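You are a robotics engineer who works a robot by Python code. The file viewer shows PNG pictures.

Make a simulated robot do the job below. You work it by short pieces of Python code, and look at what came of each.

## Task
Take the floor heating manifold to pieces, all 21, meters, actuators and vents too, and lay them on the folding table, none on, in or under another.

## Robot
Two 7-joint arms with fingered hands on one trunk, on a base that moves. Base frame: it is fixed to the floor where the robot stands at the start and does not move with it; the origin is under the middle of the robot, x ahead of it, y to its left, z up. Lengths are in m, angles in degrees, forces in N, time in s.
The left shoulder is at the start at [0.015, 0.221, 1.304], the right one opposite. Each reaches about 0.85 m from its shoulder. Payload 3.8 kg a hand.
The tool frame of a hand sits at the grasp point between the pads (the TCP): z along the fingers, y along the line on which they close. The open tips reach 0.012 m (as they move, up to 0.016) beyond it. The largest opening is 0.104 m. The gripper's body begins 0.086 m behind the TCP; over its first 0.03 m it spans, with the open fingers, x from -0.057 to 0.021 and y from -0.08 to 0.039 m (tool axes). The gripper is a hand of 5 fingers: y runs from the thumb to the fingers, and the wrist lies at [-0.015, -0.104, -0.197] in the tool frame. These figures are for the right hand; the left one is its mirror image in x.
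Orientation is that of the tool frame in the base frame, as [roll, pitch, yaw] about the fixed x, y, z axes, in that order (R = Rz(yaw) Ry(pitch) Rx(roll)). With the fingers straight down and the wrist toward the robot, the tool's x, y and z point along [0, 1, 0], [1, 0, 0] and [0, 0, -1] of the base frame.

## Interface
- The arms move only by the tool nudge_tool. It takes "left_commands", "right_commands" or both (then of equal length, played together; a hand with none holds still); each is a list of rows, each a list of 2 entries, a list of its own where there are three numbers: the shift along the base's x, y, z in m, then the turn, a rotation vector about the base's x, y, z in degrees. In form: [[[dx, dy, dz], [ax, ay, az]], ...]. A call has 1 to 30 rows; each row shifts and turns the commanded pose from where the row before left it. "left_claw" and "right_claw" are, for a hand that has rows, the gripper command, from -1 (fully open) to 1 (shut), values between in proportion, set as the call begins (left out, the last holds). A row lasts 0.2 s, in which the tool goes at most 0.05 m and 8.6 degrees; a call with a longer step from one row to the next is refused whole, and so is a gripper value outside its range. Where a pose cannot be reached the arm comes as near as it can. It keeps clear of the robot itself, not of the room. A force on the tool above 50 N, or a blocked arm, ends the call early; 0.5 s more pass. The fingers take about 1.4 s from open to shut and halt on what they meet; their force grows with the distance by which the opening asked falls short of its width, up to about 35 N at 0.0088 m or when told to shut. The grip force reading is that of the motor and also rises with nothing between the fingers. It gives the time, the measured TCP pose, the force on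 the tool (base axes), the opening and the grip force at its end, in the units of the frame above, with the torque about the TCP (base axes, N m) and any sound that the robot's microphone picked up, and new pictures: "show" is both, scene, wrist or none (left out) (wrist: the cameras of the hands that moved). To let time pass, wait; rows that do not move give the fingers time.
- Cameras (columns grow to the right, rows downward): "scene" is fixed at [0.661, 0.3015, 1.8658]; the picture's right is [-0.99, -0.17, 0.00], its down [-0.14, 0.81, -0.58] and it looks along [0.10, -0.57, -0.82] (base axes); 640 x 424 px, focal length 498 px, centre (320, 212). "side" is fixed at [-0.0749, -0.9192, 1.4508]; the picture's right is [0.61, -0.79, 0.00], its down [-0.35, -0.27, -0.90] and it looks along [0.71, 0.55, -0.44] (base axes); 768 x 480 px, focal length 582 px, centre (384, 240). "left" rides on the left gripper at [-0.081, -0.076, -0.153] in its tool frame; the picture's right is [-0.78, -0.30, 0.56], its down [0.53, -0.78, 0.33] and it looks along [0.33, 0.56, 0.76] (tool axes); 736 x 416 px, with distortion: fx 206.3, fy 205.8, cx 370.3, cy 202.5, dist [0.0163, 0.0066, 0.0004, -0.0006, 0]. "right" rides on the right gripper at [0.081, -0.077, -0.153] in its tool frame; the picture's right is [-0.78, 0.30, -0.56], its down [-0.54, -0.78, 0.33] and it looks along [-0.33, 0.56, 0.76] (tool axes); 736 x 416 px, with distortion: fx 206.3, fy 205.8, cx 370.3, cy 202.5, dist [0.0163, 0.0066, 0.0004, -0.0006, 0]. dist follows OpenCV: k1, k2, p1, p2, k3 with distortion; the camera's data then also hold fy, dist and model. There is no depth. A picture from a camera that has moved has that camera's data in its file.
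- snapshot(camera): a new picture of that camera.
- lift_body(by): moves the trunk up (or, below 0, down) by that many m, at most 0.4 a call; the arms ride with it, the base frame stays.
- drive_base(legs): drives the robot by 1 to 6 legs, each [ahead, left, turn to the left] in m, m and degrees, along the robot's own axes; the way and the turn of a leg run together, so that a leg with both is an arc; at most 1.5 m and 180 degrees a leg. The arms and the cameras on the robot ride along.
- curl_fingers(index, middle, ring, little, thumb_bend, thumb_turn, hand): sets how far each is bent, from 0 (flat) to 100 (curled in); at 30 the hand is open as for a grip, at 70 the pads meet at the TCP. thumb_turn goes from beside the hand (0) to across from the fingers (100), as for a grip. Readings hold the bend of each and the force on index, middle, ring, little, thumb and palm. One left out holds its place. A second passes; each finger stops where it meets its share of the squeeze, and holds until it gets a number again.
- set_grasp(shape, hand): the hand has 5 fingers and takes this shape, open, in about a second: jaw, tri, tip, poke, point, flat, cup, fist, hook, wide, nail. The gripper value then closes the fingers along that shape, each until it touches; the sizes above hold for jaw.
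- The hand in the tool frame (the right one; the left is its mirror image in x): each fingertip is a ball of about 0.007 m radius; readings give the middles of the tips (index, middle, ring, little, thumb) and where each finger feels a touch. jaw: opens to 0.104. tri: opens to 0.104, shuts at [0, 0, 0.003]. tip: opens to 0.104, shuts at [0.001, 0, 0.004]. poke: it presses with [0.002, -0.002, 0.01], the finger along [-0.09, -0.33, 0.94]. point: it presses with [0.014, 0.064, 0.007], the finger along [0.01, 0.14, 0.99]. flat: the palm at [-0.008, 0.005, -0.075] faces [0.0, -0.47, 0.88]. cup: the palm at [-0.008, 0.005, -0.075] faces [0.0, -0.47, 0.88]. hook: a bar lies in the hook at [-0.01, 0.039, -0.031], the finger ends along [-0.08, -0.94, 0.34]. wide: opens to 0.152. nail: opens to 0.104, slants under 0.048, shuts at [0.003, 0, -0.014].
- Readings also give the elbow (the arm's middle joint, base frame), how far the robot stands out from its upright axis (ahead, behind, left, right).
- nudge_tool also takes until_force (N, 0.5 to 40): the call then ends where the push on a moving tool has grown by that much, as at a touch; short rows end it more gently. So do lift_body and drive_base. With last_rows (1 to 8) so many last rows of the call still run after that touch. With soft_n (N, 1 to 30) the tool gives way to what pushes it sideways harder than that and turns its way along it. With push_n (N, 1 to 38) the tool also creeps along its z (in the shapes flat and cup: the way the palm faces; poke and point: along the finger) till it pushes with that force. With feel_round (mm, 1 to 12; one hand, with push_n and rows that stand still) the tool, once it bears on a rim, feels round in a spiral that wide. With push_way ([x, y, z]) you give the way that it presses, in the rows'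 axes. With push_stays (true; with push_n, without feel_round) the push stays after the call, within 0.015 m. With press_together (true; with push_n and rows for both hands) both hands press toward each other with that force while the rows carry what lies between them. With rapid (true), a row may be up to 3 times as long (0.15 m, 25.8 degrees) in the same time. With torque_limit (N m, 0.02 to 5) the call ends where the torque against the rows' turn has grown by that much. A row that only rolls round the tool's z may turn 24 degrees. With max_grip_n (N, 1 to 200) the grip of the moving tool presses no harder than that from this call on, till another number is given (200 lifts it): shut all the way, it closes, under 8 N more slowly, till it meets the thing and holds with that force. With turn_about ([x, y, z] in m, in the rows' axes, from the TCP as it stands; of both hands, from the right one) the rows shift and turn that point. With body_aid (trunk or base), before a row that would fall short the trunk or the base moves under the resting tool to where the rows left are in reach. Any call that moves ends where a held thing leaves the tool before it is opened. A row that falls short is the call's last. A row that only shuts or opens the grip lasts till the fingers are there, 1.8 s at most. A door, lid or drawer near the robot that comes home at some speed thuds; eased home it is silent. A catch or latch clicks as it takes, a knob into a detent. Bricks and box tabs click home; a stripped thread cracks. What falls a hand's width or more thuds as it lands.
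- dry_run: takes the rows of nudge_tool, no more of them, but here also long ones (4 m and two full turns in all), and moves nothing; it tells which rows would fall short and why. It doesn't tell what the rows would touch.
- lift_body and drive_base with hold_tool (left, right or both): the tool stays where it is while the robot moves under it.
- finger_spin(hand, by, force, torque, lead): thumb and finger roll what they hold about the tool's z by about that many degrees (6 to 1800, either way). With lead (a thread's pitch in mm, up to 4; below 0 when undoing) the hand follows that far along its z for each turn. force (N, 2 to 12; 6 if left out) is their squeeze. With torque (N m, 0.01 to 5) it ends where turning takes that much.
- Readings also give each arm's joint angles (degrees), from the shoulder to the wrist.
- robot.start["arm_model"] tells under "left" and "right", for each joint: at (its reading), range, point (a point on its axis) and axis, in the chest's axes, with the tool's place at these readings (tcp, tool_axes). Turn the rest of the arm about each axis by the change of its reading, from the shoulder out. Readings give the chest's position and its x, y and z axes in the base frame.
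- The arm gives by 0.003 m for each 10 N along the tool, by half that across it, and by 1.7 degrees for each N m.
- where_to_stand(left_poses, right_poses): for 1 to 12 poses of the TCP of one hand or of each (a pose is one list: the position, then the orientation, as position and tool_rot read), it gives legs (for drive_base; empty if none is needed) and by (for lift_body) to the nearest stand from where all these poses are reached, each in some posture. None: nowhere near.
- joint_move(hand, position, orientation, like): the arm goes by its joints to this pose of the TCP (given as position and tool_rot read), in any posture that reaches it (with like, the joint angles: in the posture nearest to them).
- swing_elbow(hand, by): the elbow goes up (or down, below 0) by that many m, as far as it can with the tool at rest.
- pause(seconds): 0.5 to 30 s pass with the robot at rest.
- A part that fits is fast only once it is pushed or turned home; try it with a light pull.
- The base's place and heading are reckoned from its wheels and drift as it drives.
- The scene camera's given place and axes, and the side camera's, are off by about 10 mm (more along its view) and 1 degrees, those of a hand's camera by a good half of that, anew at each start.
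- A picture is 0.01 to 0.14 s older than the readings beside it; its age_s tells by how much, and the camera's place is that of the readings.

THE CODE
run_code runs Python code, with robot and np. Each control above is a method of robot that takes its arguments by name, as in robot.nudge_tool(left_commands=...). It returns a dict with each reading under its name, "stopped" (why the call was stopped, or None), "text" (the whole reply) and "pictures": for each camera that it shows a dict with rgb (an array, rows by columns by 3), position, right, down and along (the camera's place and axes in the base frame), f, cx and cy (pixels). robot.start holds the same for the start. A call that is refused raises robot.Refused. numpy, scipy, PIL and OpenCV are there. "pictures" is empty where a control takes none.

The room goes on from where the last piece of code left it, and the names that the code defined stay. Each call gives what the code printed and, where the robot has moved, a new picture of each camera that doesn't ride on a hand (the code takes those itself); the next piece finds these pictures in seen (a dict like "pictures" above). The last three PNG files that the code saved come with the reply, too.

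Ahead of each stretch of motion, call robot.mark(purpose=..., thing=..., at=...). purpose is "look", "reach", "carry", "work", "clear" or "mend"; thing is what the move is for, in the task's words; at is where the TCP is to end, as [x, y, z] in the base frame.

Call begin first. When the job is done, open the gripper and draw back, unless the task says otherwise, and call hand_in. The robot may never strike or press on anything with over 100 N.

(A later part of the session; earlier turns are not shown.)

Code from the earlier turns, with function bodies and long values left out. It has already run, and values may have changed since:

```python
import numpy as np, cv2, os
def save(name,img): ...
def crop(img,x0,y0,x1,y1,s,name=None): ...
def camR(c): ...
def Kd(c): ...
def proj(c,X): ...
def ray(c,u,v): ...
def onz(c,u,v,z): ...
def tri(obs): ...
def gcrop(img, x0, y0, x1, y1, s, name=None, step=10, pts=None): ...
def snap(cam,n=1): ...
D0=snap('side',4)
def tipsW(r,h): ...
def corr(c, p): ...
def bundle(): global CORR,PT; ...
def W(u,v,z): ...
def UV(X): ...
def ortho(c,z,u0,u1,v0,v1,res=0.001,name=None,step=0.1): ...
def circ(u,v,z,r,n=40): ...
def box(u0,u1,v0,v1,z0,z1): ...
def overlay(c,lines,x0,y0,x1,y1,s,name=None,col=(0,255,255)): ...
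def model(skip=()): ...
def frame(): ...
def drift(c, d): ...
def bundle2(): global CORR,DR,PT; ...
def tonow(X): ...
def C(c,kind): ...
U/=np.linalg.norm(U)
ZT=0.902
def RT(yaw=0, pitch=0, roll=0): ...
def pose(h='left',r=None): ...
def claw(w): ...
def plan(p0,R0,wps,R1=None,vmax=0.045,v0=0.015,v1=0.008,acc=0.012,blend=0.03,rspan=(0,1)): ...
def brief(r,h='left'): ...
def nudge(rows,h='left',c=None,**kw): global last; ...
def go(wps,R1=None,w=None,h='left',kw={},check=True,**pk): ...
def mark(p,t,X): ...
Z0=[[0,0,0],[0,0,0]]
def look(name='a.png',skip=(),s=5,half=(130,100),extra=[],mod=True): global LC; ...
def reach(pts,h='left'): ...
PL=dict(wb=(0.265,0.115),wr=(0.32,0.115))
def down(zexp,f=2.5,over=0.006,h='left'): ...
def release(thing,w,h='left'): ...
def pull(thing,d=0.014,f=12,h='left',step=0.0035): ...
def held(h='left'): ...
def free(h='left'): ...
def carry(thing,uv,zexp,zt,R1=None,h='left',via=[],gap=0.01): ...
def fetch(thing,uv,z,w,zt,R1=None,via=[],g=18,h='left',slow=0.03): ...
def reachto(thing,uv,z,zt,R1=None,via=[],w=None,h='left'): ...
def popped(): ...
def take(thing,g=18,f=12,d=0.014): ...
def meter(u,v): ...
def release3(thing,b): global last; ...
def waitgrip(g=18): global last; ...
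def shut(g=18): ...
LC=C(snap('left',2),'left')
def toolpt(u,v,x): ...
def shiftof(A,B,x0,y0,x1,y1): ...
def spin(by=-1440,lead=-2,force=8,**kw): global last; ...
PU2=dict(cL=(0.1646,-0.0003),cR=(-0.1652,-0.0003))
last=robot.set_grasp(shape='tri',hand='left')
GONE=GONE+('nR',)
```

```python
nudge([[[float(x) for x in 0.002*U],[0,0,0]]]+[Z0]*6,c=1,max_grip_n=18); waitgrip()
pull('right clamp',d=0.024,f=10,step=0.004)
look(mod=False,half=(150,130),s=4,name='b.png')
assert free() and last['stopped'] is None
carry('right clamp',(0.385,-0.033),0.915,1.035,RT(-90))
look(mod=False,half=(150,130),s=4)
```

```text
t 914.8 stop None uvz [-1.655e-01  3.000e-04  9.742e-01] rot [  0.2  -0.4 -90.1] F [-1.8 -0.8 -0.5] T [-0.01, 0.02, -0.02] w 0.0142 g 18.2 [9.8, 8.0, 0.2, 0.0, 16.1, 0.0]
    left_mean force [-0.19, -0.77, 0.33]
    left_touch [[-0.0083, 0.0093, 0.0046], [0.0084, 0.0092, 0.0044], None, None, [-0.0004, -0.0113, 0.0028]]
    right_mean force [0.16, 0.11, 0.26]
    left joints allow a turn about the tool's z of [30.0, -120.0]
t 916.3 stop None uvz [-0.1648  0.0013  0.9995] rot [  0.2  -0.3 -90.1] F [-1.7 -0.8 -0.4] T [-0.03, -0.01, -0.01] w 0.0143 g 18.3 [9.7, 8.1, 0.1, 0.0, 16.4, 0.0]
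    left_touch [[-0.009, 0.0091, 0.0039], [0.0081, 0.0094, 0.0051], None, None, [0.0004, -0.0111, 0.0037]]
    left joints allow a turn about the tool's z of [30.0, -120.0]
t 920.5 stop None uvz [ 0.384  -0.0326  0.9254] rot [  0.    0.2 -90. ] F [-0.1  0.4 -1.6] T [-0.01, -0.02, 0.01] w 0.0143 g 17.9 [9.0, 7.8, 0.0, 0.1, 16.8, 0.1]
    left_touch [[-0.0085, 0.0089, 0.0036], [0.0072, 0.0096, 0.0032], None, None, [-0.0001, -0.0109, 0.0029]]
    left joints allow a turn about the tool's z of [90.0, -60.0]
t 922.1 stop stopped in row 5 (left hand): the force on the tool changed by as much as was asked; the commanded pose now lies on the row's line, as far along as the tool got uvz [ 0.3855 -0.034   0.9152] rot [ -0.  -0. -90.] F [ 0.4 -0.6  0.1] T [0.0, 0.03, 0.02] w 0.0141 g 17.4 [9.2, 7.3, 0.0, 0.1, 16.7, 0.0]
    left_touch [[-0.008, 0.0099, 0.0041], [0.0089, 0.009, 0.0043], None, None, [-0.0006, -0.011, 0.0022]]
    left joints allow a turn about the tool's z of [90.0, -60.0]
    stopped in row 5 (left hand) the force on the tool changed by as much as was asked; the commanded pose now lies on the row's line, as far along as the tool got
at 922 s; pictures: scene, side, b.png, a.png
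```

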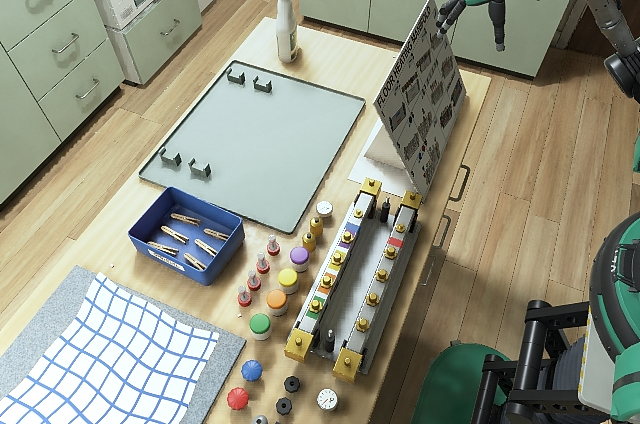

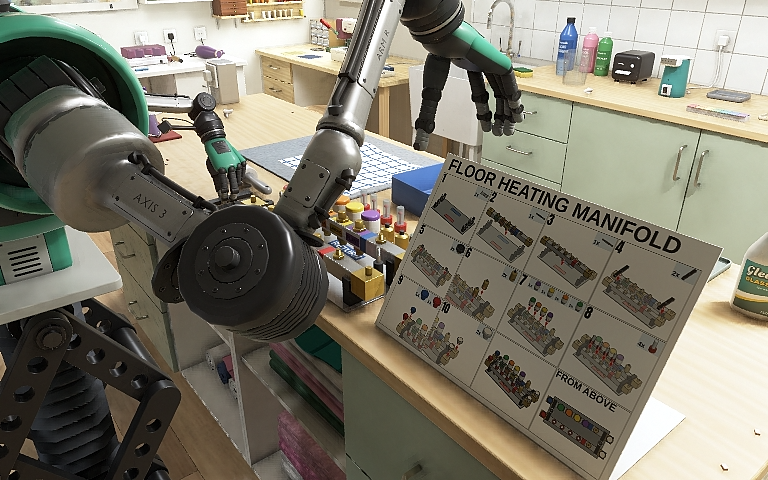

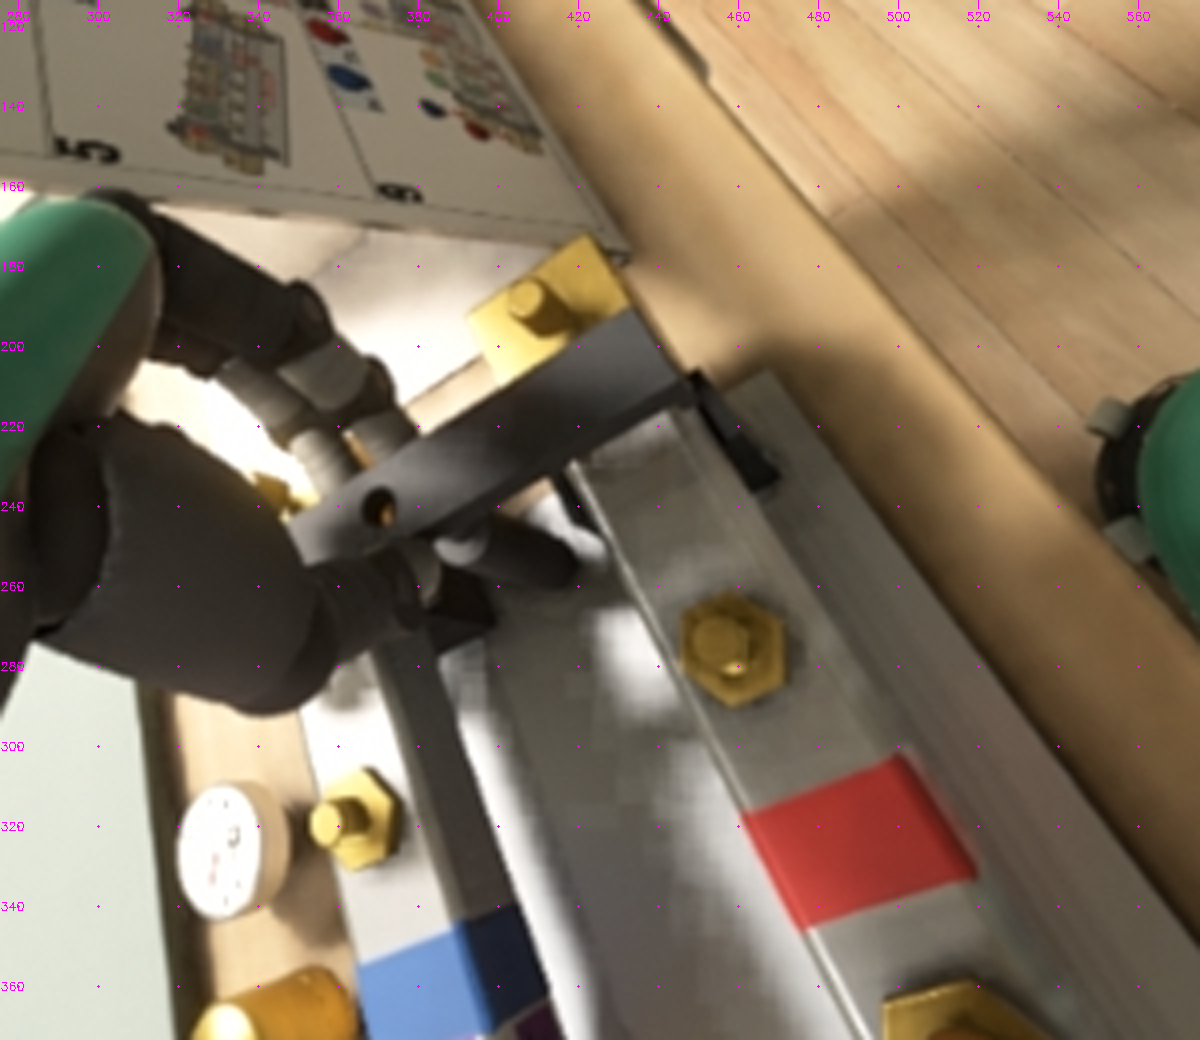

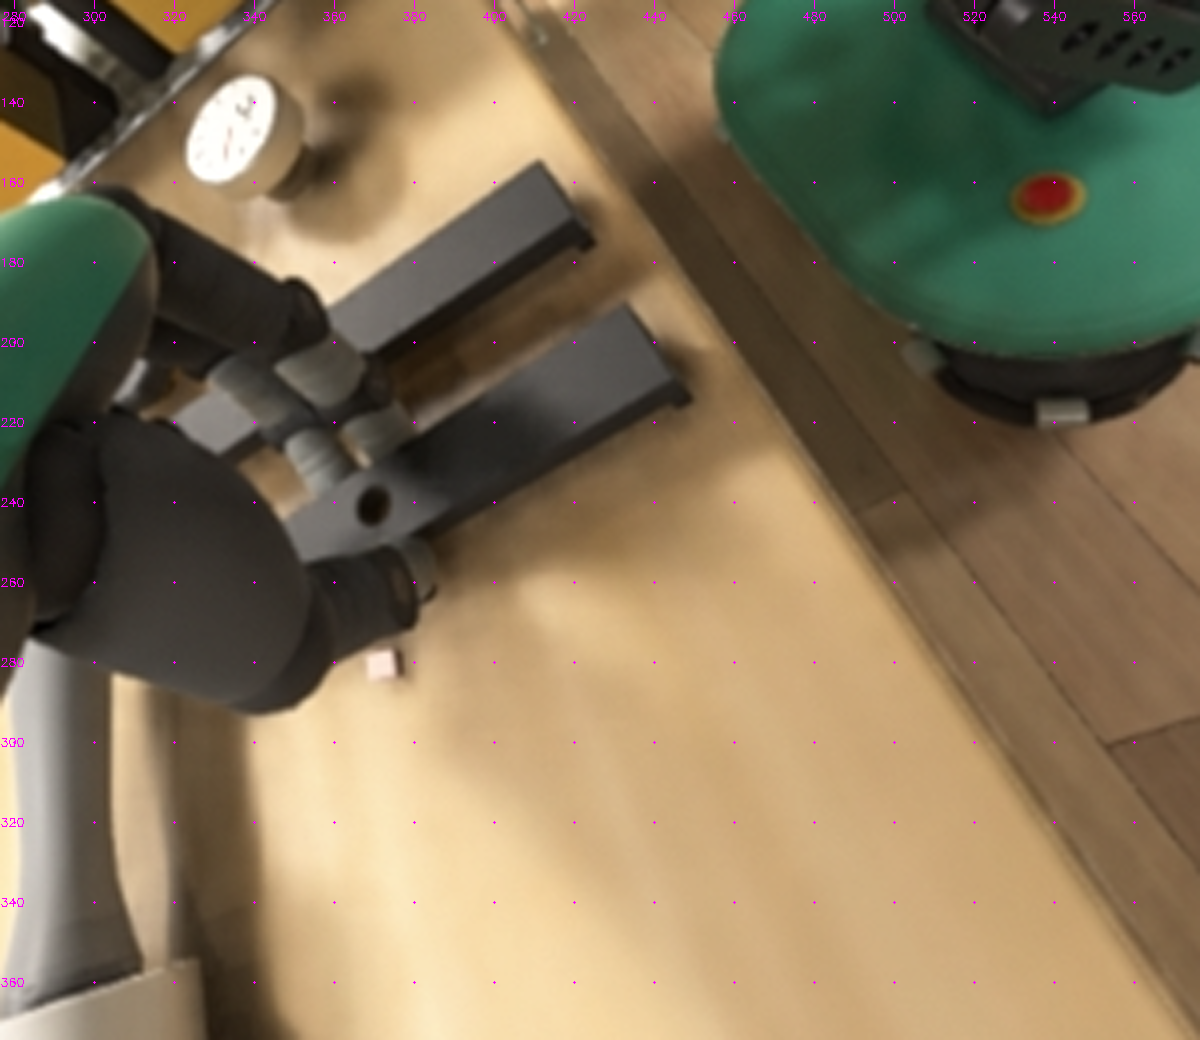

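```python
D=C(snap('side',4),'side'); LC=C(snap('left',2),'left')
a=ortho(D,ZT,0.2,1.3,-0.2,0.2,res=0.001); b=ortho(C(D0,'side'),ZT,0.2,1.3,-0.2,0.2,res=0.001); c=ortho(LC,ZT,0.2,1.3,-0.2,0.2,res=0.001)
save('a.png',np.vstack([a,b,c]))
overlay(D,box(0.44,0.9,-0.1,0.03,ZT,ZT+0.001),90,90,290,230,7,'b.png')
overlay(C(D0,'side'),box(0.44,0.9,-0.1,0.03,ZT,ZT+0.001),90,90,290,230,7,'c.png')
```

```text
at 922 s; pictures: a.png, b.png, c.png
```

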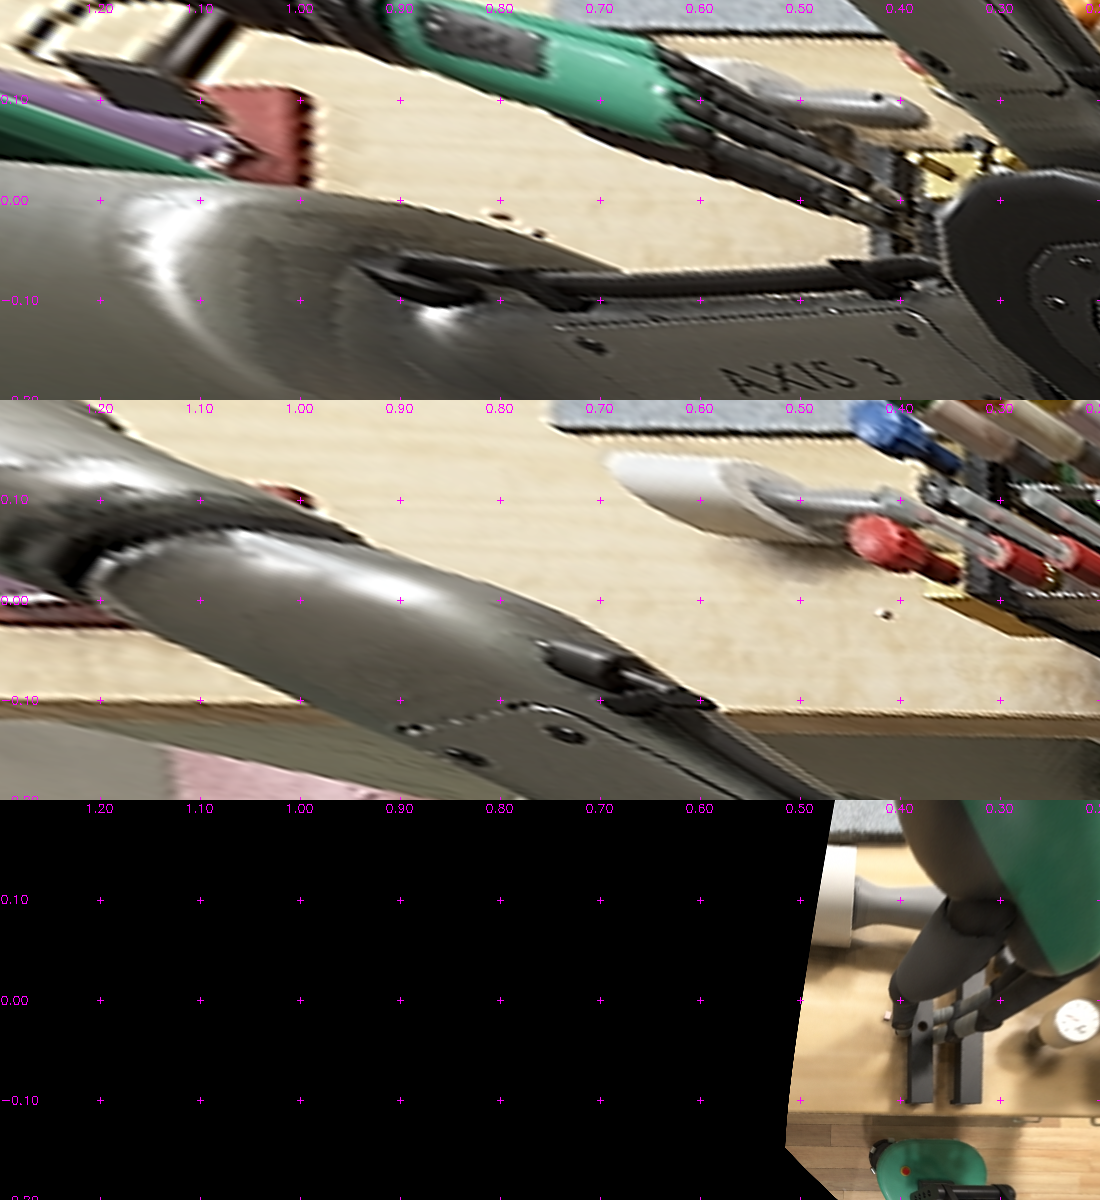

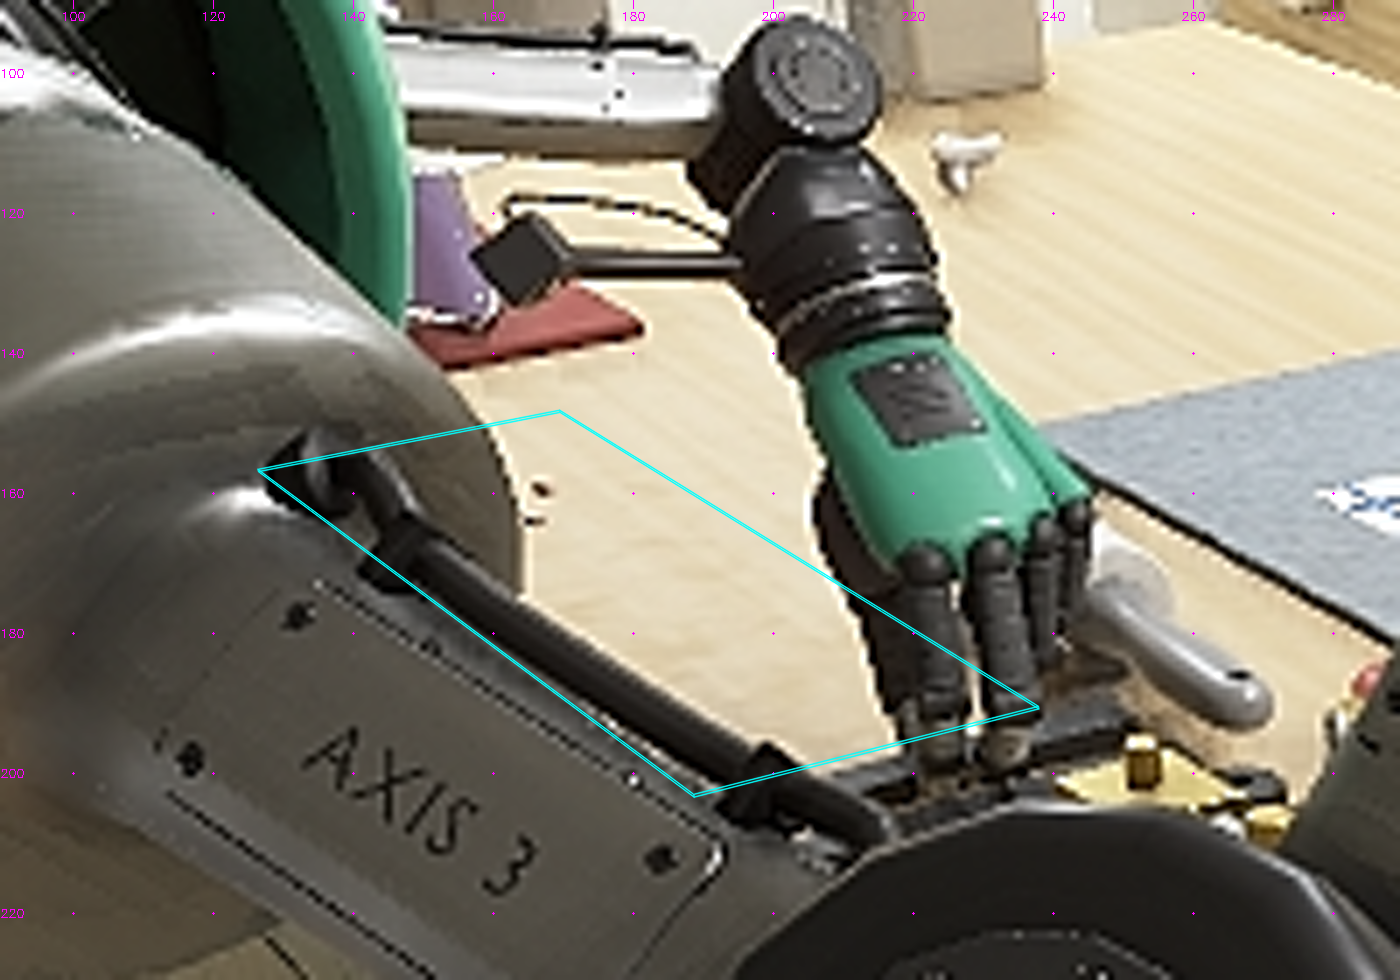

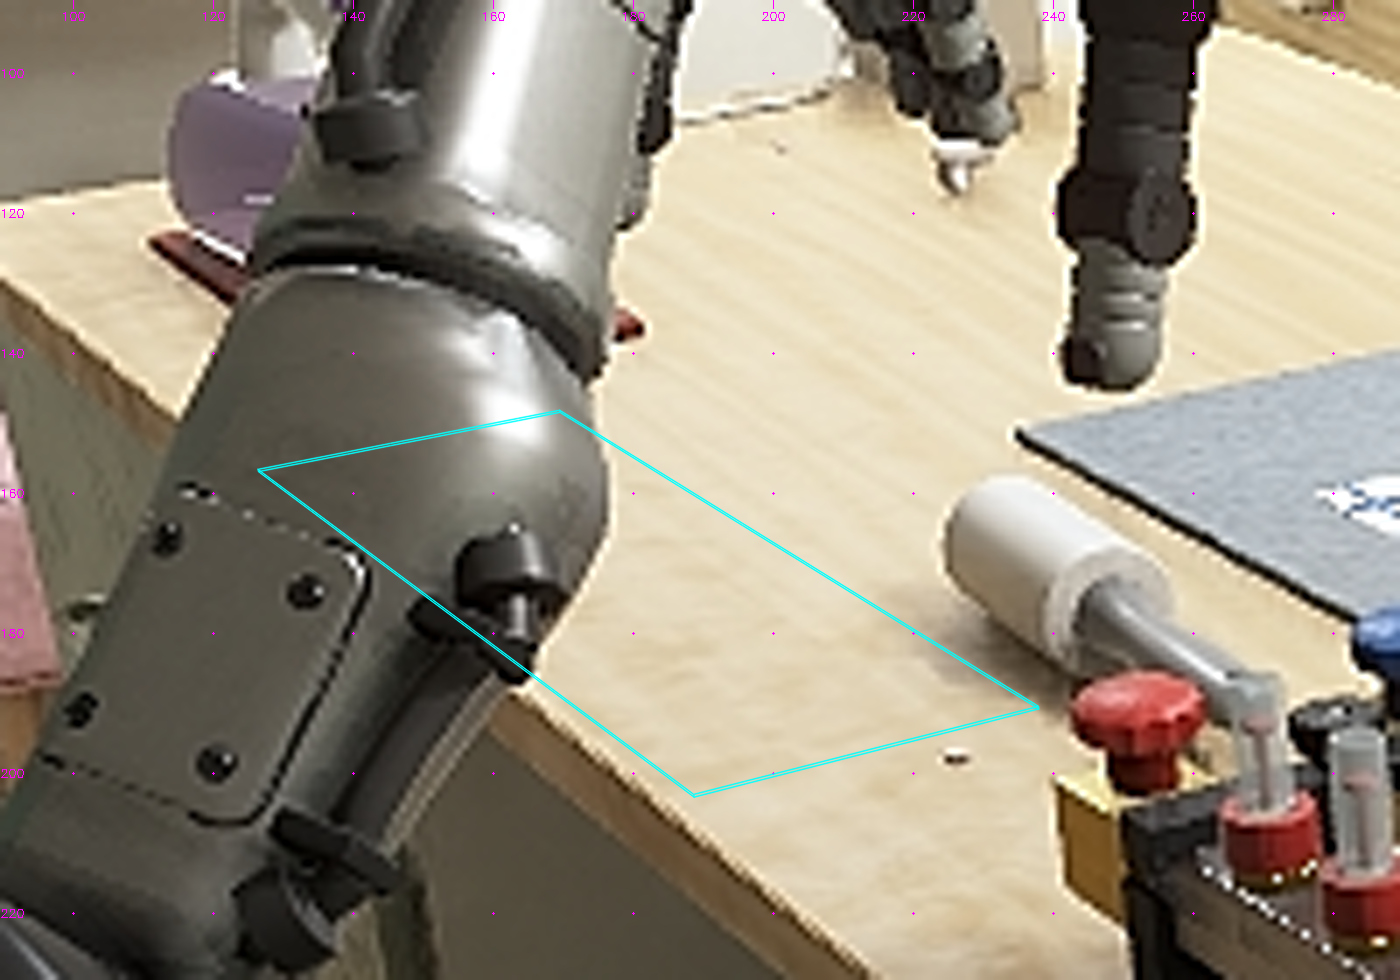

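```python
release('right clamp',0.027)
assert max(last['left_finger forces'])<0.6
p,_=pose(); mark('reach','return bar',W(0.005,0.0473,0.9565))
go([np.r_[p[:2],0.96]],RT(-90),v0=0.01,v1=0.025)
p,_=pose()
go([np.r_[p[:2],1.03],W(0.005,0.0473,1.035),W(0.005,0.0473,0.9565)],RT(0),w=0.048,blend=0.03,acc=0.009,v0=0.025,v1=0.005,rspan=(0.1,0.75))
look(skip=GONE,half=(150,130),s=4,name='b.png')
```

```text
t 923.6 stop None uvz [ 0.3853 -0.0341  0.915 ] rot [ -0.1   0.1 -90. ] F [ 0.1  0.5 -0.9] T [0.0, -0.01, 0.01] w 0.0274 g 0.1 [0.0, 0.0, 0.0, 0.0, 0.0, 0.1]
    left_mean force [0.22, 0.09, 0.17]
    right_mean force [-0.1, 0.11, -0.13]
    left joints allow a turn about the tool's z of [90.0, -60.0]
t 924.7 stop None uvz [ 0.3859 -0.0343  0.9601] rot [  0.1   0.1 -90. ] F [ 0.5 -0.6 -1.3] T [-0.01, -0.02, 0.02] w 0.0275 g 0.0 [0.0, 0.0, 0.1, 0.0, 0.0, 0.1]
    left joints allow a turn about the tool's z of [100.0, -70.0]
t 928.8 stop None uvz [0.0038 0.0471 0.9574] rot [-0.  -0.2 -0.1] F [ 0.5 -0.1 -0.4] T [-0.02, 0.0, 0.01] w 0.0471 g 0.0 [0.0, 0.1, 0.0, 0.0, 0.0, 0.1]
    left joints allow a turn about the tool's z of [130.0, -100.0]
at 929 s; pictures: scene, side, b.png
```

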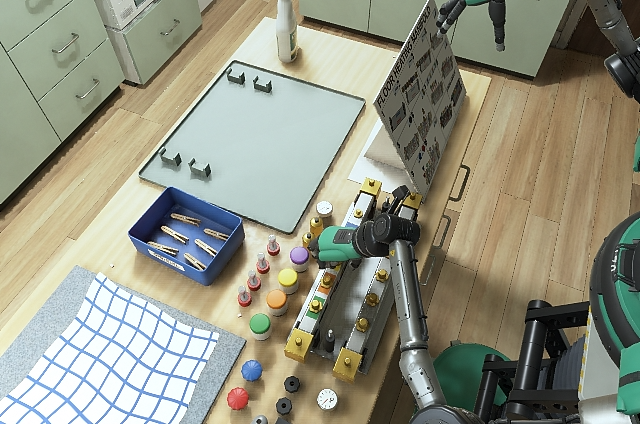

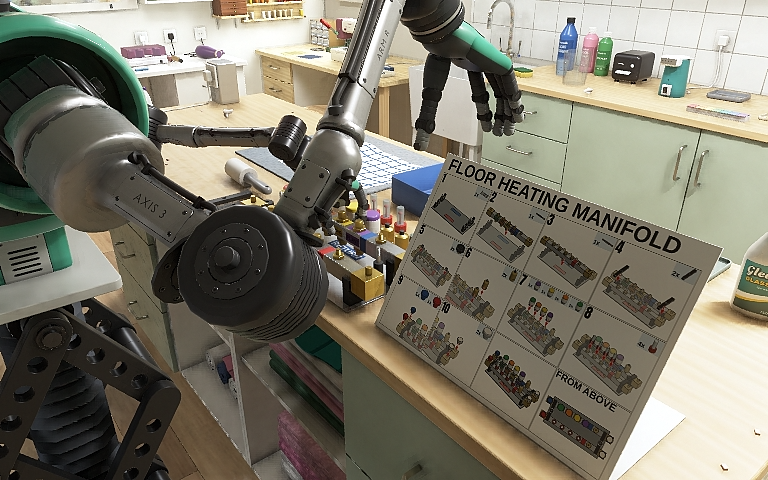

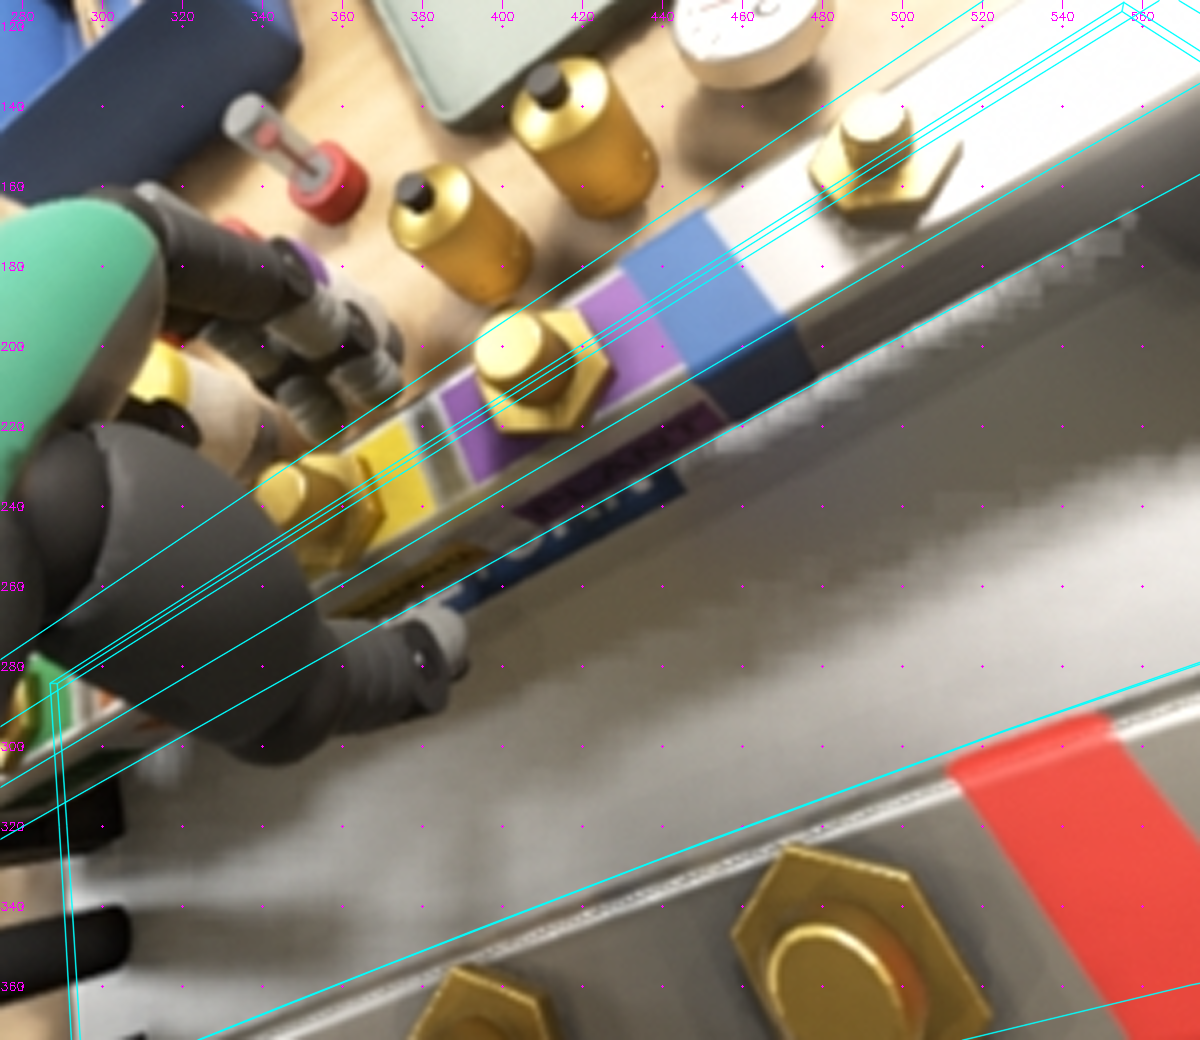

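```python
shut(32)
p,_=pose(); mark('carry','return bar',W(0.665,0.012,0.941))
nudge([[[0,0,0.005],[0,0,0]]]*8+[Z0]*2,until_force=15)
print(last['left_mean force'] if 'left_mean force' in last else None)
look(skip=GONE,half=(150,130),s=4,name='b.png',mod=False)
S=C(snap('scene',3),'scene'); D=C(snap('side',3),'side')
dz=pose()[0][2]-p[2]
bar=lambda u,v,z:box(u-0.18,u+0.18,v-0.015,v+0.015,z-0.015,z+0.015)+box(u-0.217,u-0.179,v-0.019,v+0.019,z-0.019,z+0.019)+box(u+0.179,u+0.217,v-0.019,v+0.019,z-0.019,z+0.019)
overlay(S,bar(0,0.0473,0.951+dz),260,150,440,390,5,'a.png'); overlay(D,bar(0,0.0473,0.951+dz),250,160,430,320,7,'c.png')
```

```text
t 930.1 stop None uvz [0.0037 0.0477 0.9554] rot [-0.  -0.2 -0.1] F [-0.8  1.9  0.5] T [-0.03, -0.04, 0.05] w 0.0274 g 32.3 [11.0, 9.2, 0.0, 0.0, 19.4, 0.1]
    left_mean force [0.58, -0.17, -0.03]
    left_touch [[-0.009, 0.0142, 0.0039], [0.0089, 0.0153, 0.0035], None, None, [0.0001, -0.018, 0.0033]]
    right_mean force [-0.05, 0.01, -0.11]
    left joints allow a turn about the tool's z of [130.0, -100.0]
t 932.2 stop None uvz [0.0034 0.0486 0.9958] rot [-0.1 -0.1 -0.1] F [  0.1   0.8 -10.8] T [-0.04, 0.02, -0.02] w 0.0207 g 32.2 [16.4, 13.4, 0.0, 0.0, 29.7, 0.1]
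    left_mean force [-0.33, 0.23, -9.99]
    left_touch [[-0.0101, 0.0136, 0.0043], [0.0096, 0.0136, 0.0042], None, None, [-0.0003, -0.0178, 0.0022]]
    right_mean force [0.0, 0.05, -0.01]
    left joints allow a turn about the tool's z of [140.0, -110.0]
[-0.33, 0.23, -9.99]
at 932 s; pictures: scene, side, b.png, a.png, c.png
```

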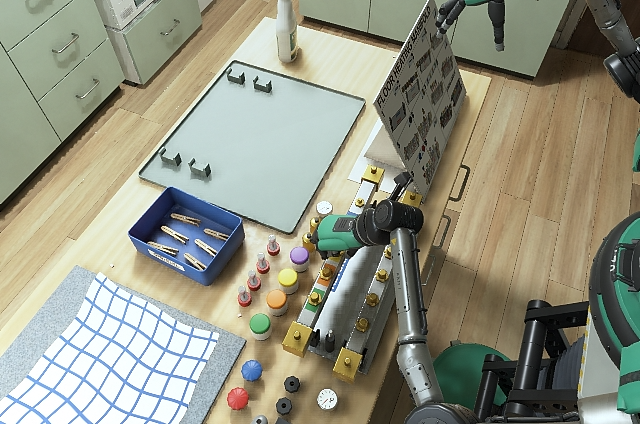

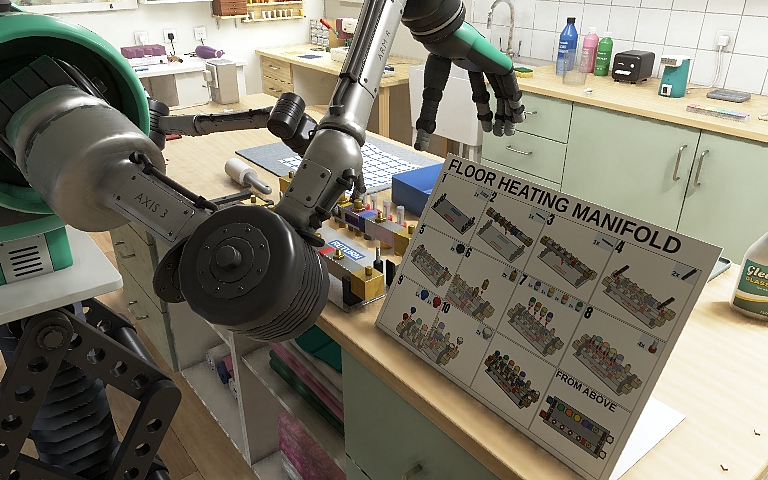

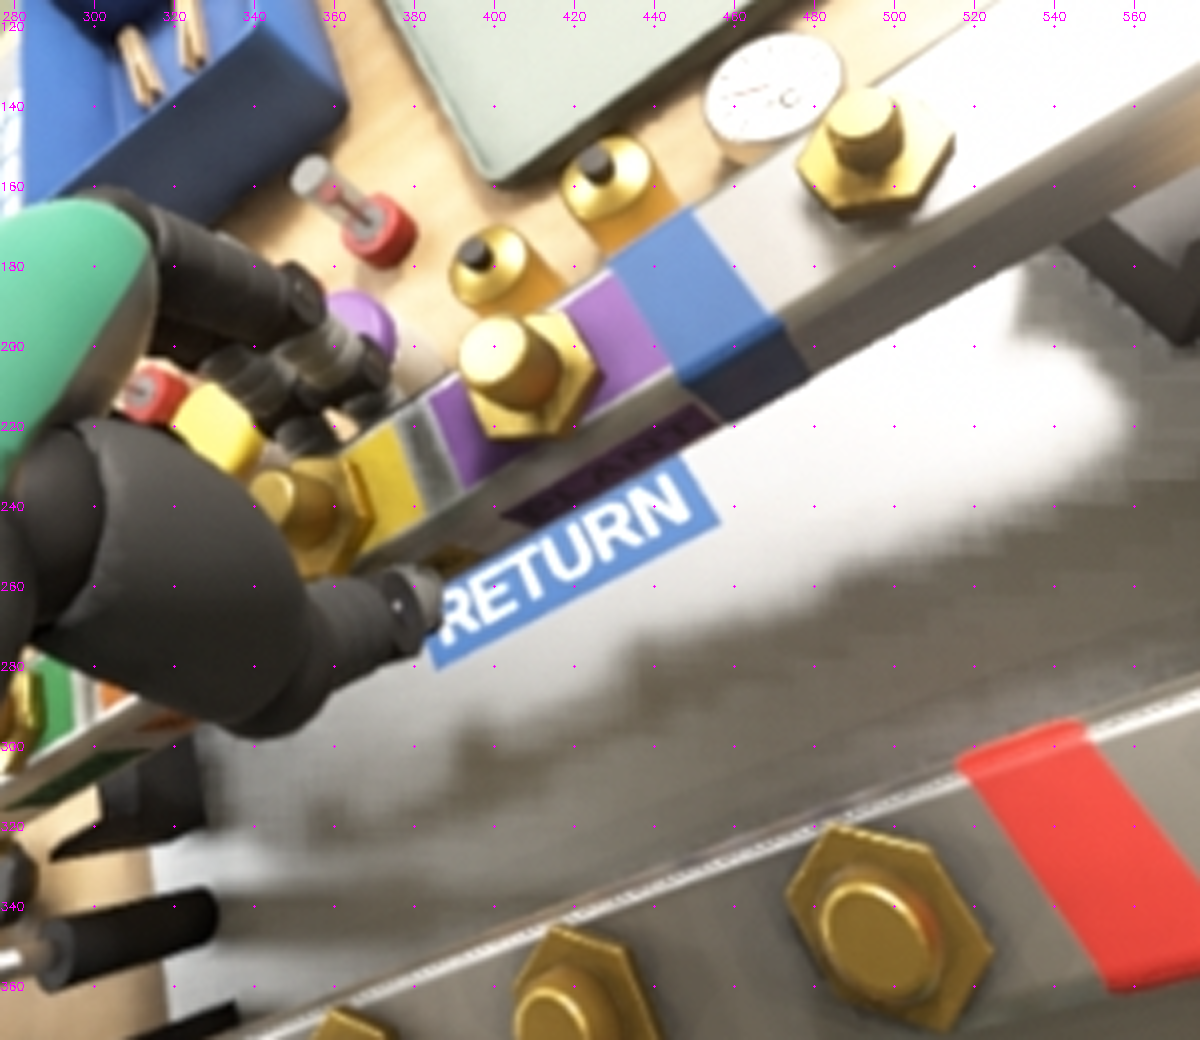

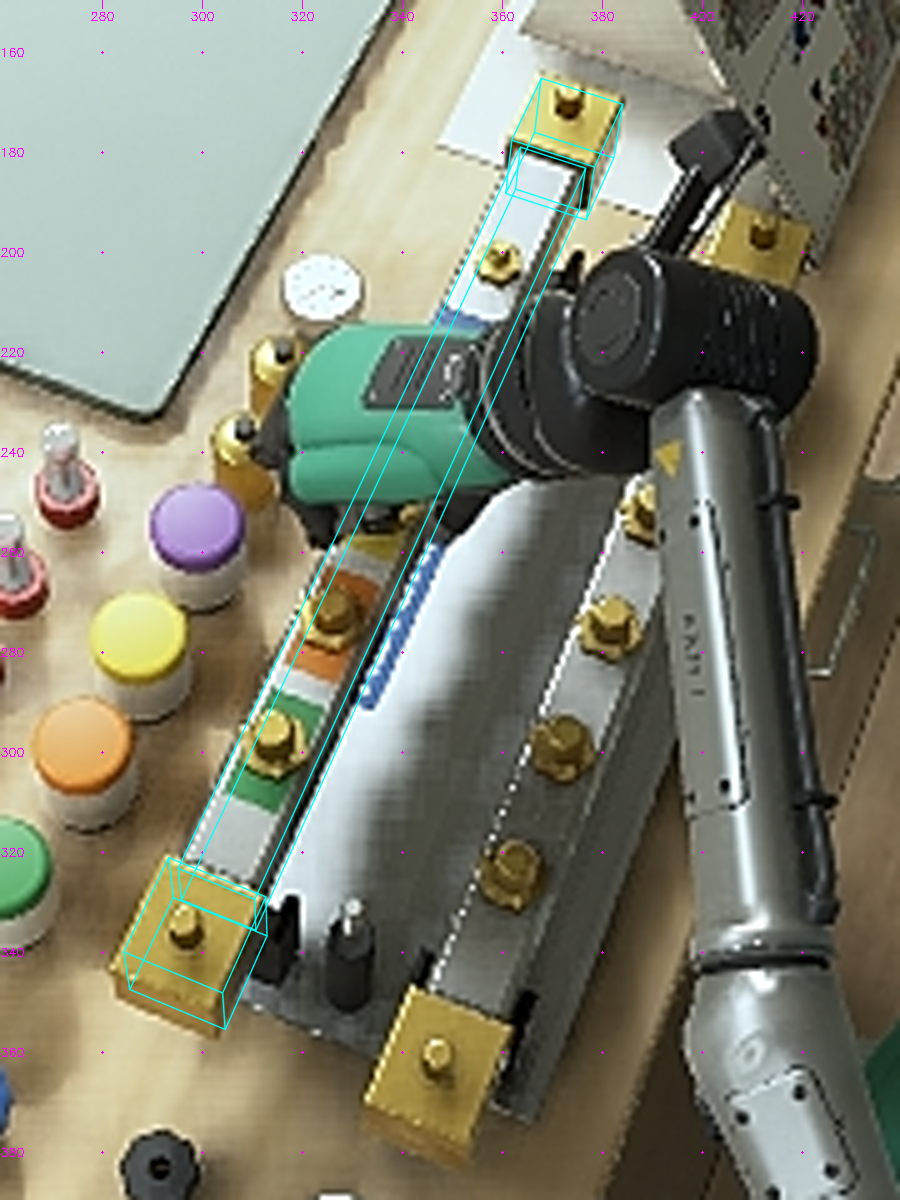

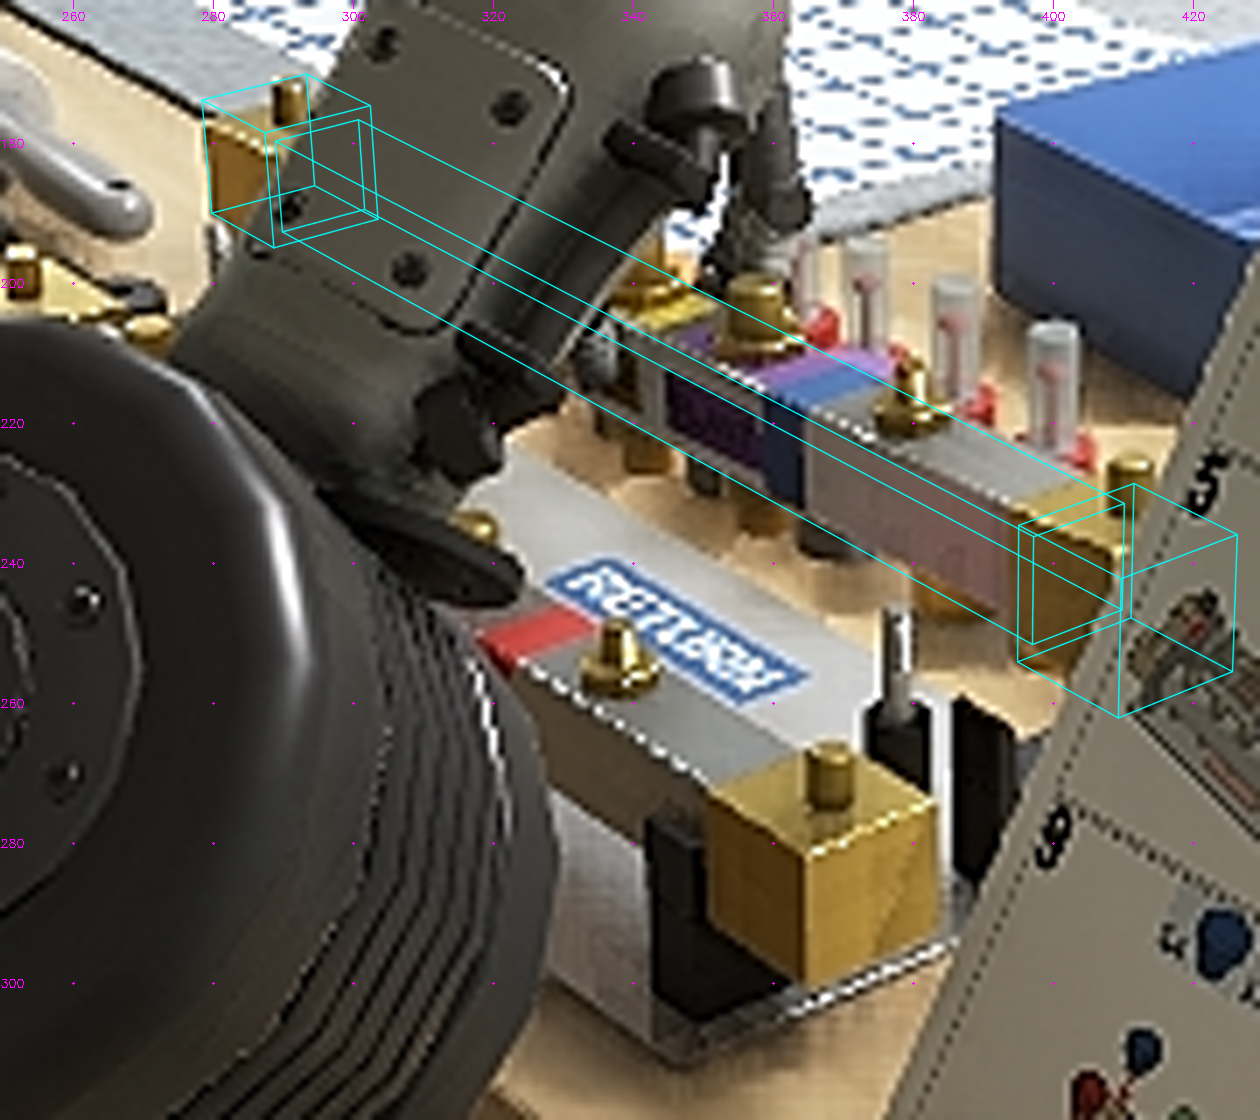

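```python
PL.update(br=(0.665,0.009),bf=(0.665,-0.056))
p,_=pose(); mark('carry','return bar',W(*PL['br'],0.941))
go([np.r_[p[:2],1.052],W(0.3,0.03,1.052),W(*PL['br'],1.045),W(*PL['br'],0.975)],RT(0),blend=0.035,vmax=0.036,acc=0.006,v0=0.008,v1=0.005)
print(last['left_touch'],UV(last['left_elbow']))
LC=C(snap('left',2),'left'); p,_=pose(); q=UV(p)
overlay(LC,bar(q[0]-0.004,q[1],q[2]-0.006),200,0,736,416,2.6,'a.png')
D=C(snap('side',3),'side'); overlay(D,bar(q[0]-0.004,q[1],q[2]-0.006),130,90,290,230,8,'b.png')
```

```text
t 938.5 stop None uvz [0.6655 0.008  0.9754] rot [ 0.2 -0.   0.4] F [ -0.5  -0.4 -10.7] T [-0.02, -0.04, 0.04] w 0.0197 g 32.3 [18.2, 12.4, 0.0, 0.0, 30.5, 0.0]
    left_touch [[-0.0101, 0.0133, 0.0039], [0.0107, 0.0145, 0.0037], None, None, [-0.0003, -0.018, 0.0022]]
    left joints allow a turn about the tool's z of [10.0, -120.0]
[[-0.0101, 0.0133, 0.0039], [0.0107, 0.0145, 0.0037], None, None, [-0.0003, -0.018, 0.0022]] [ 0.4931403  -0.36206155  1.2319    ]
at 939 s; pictures: scene, side, a.png, b.png
```

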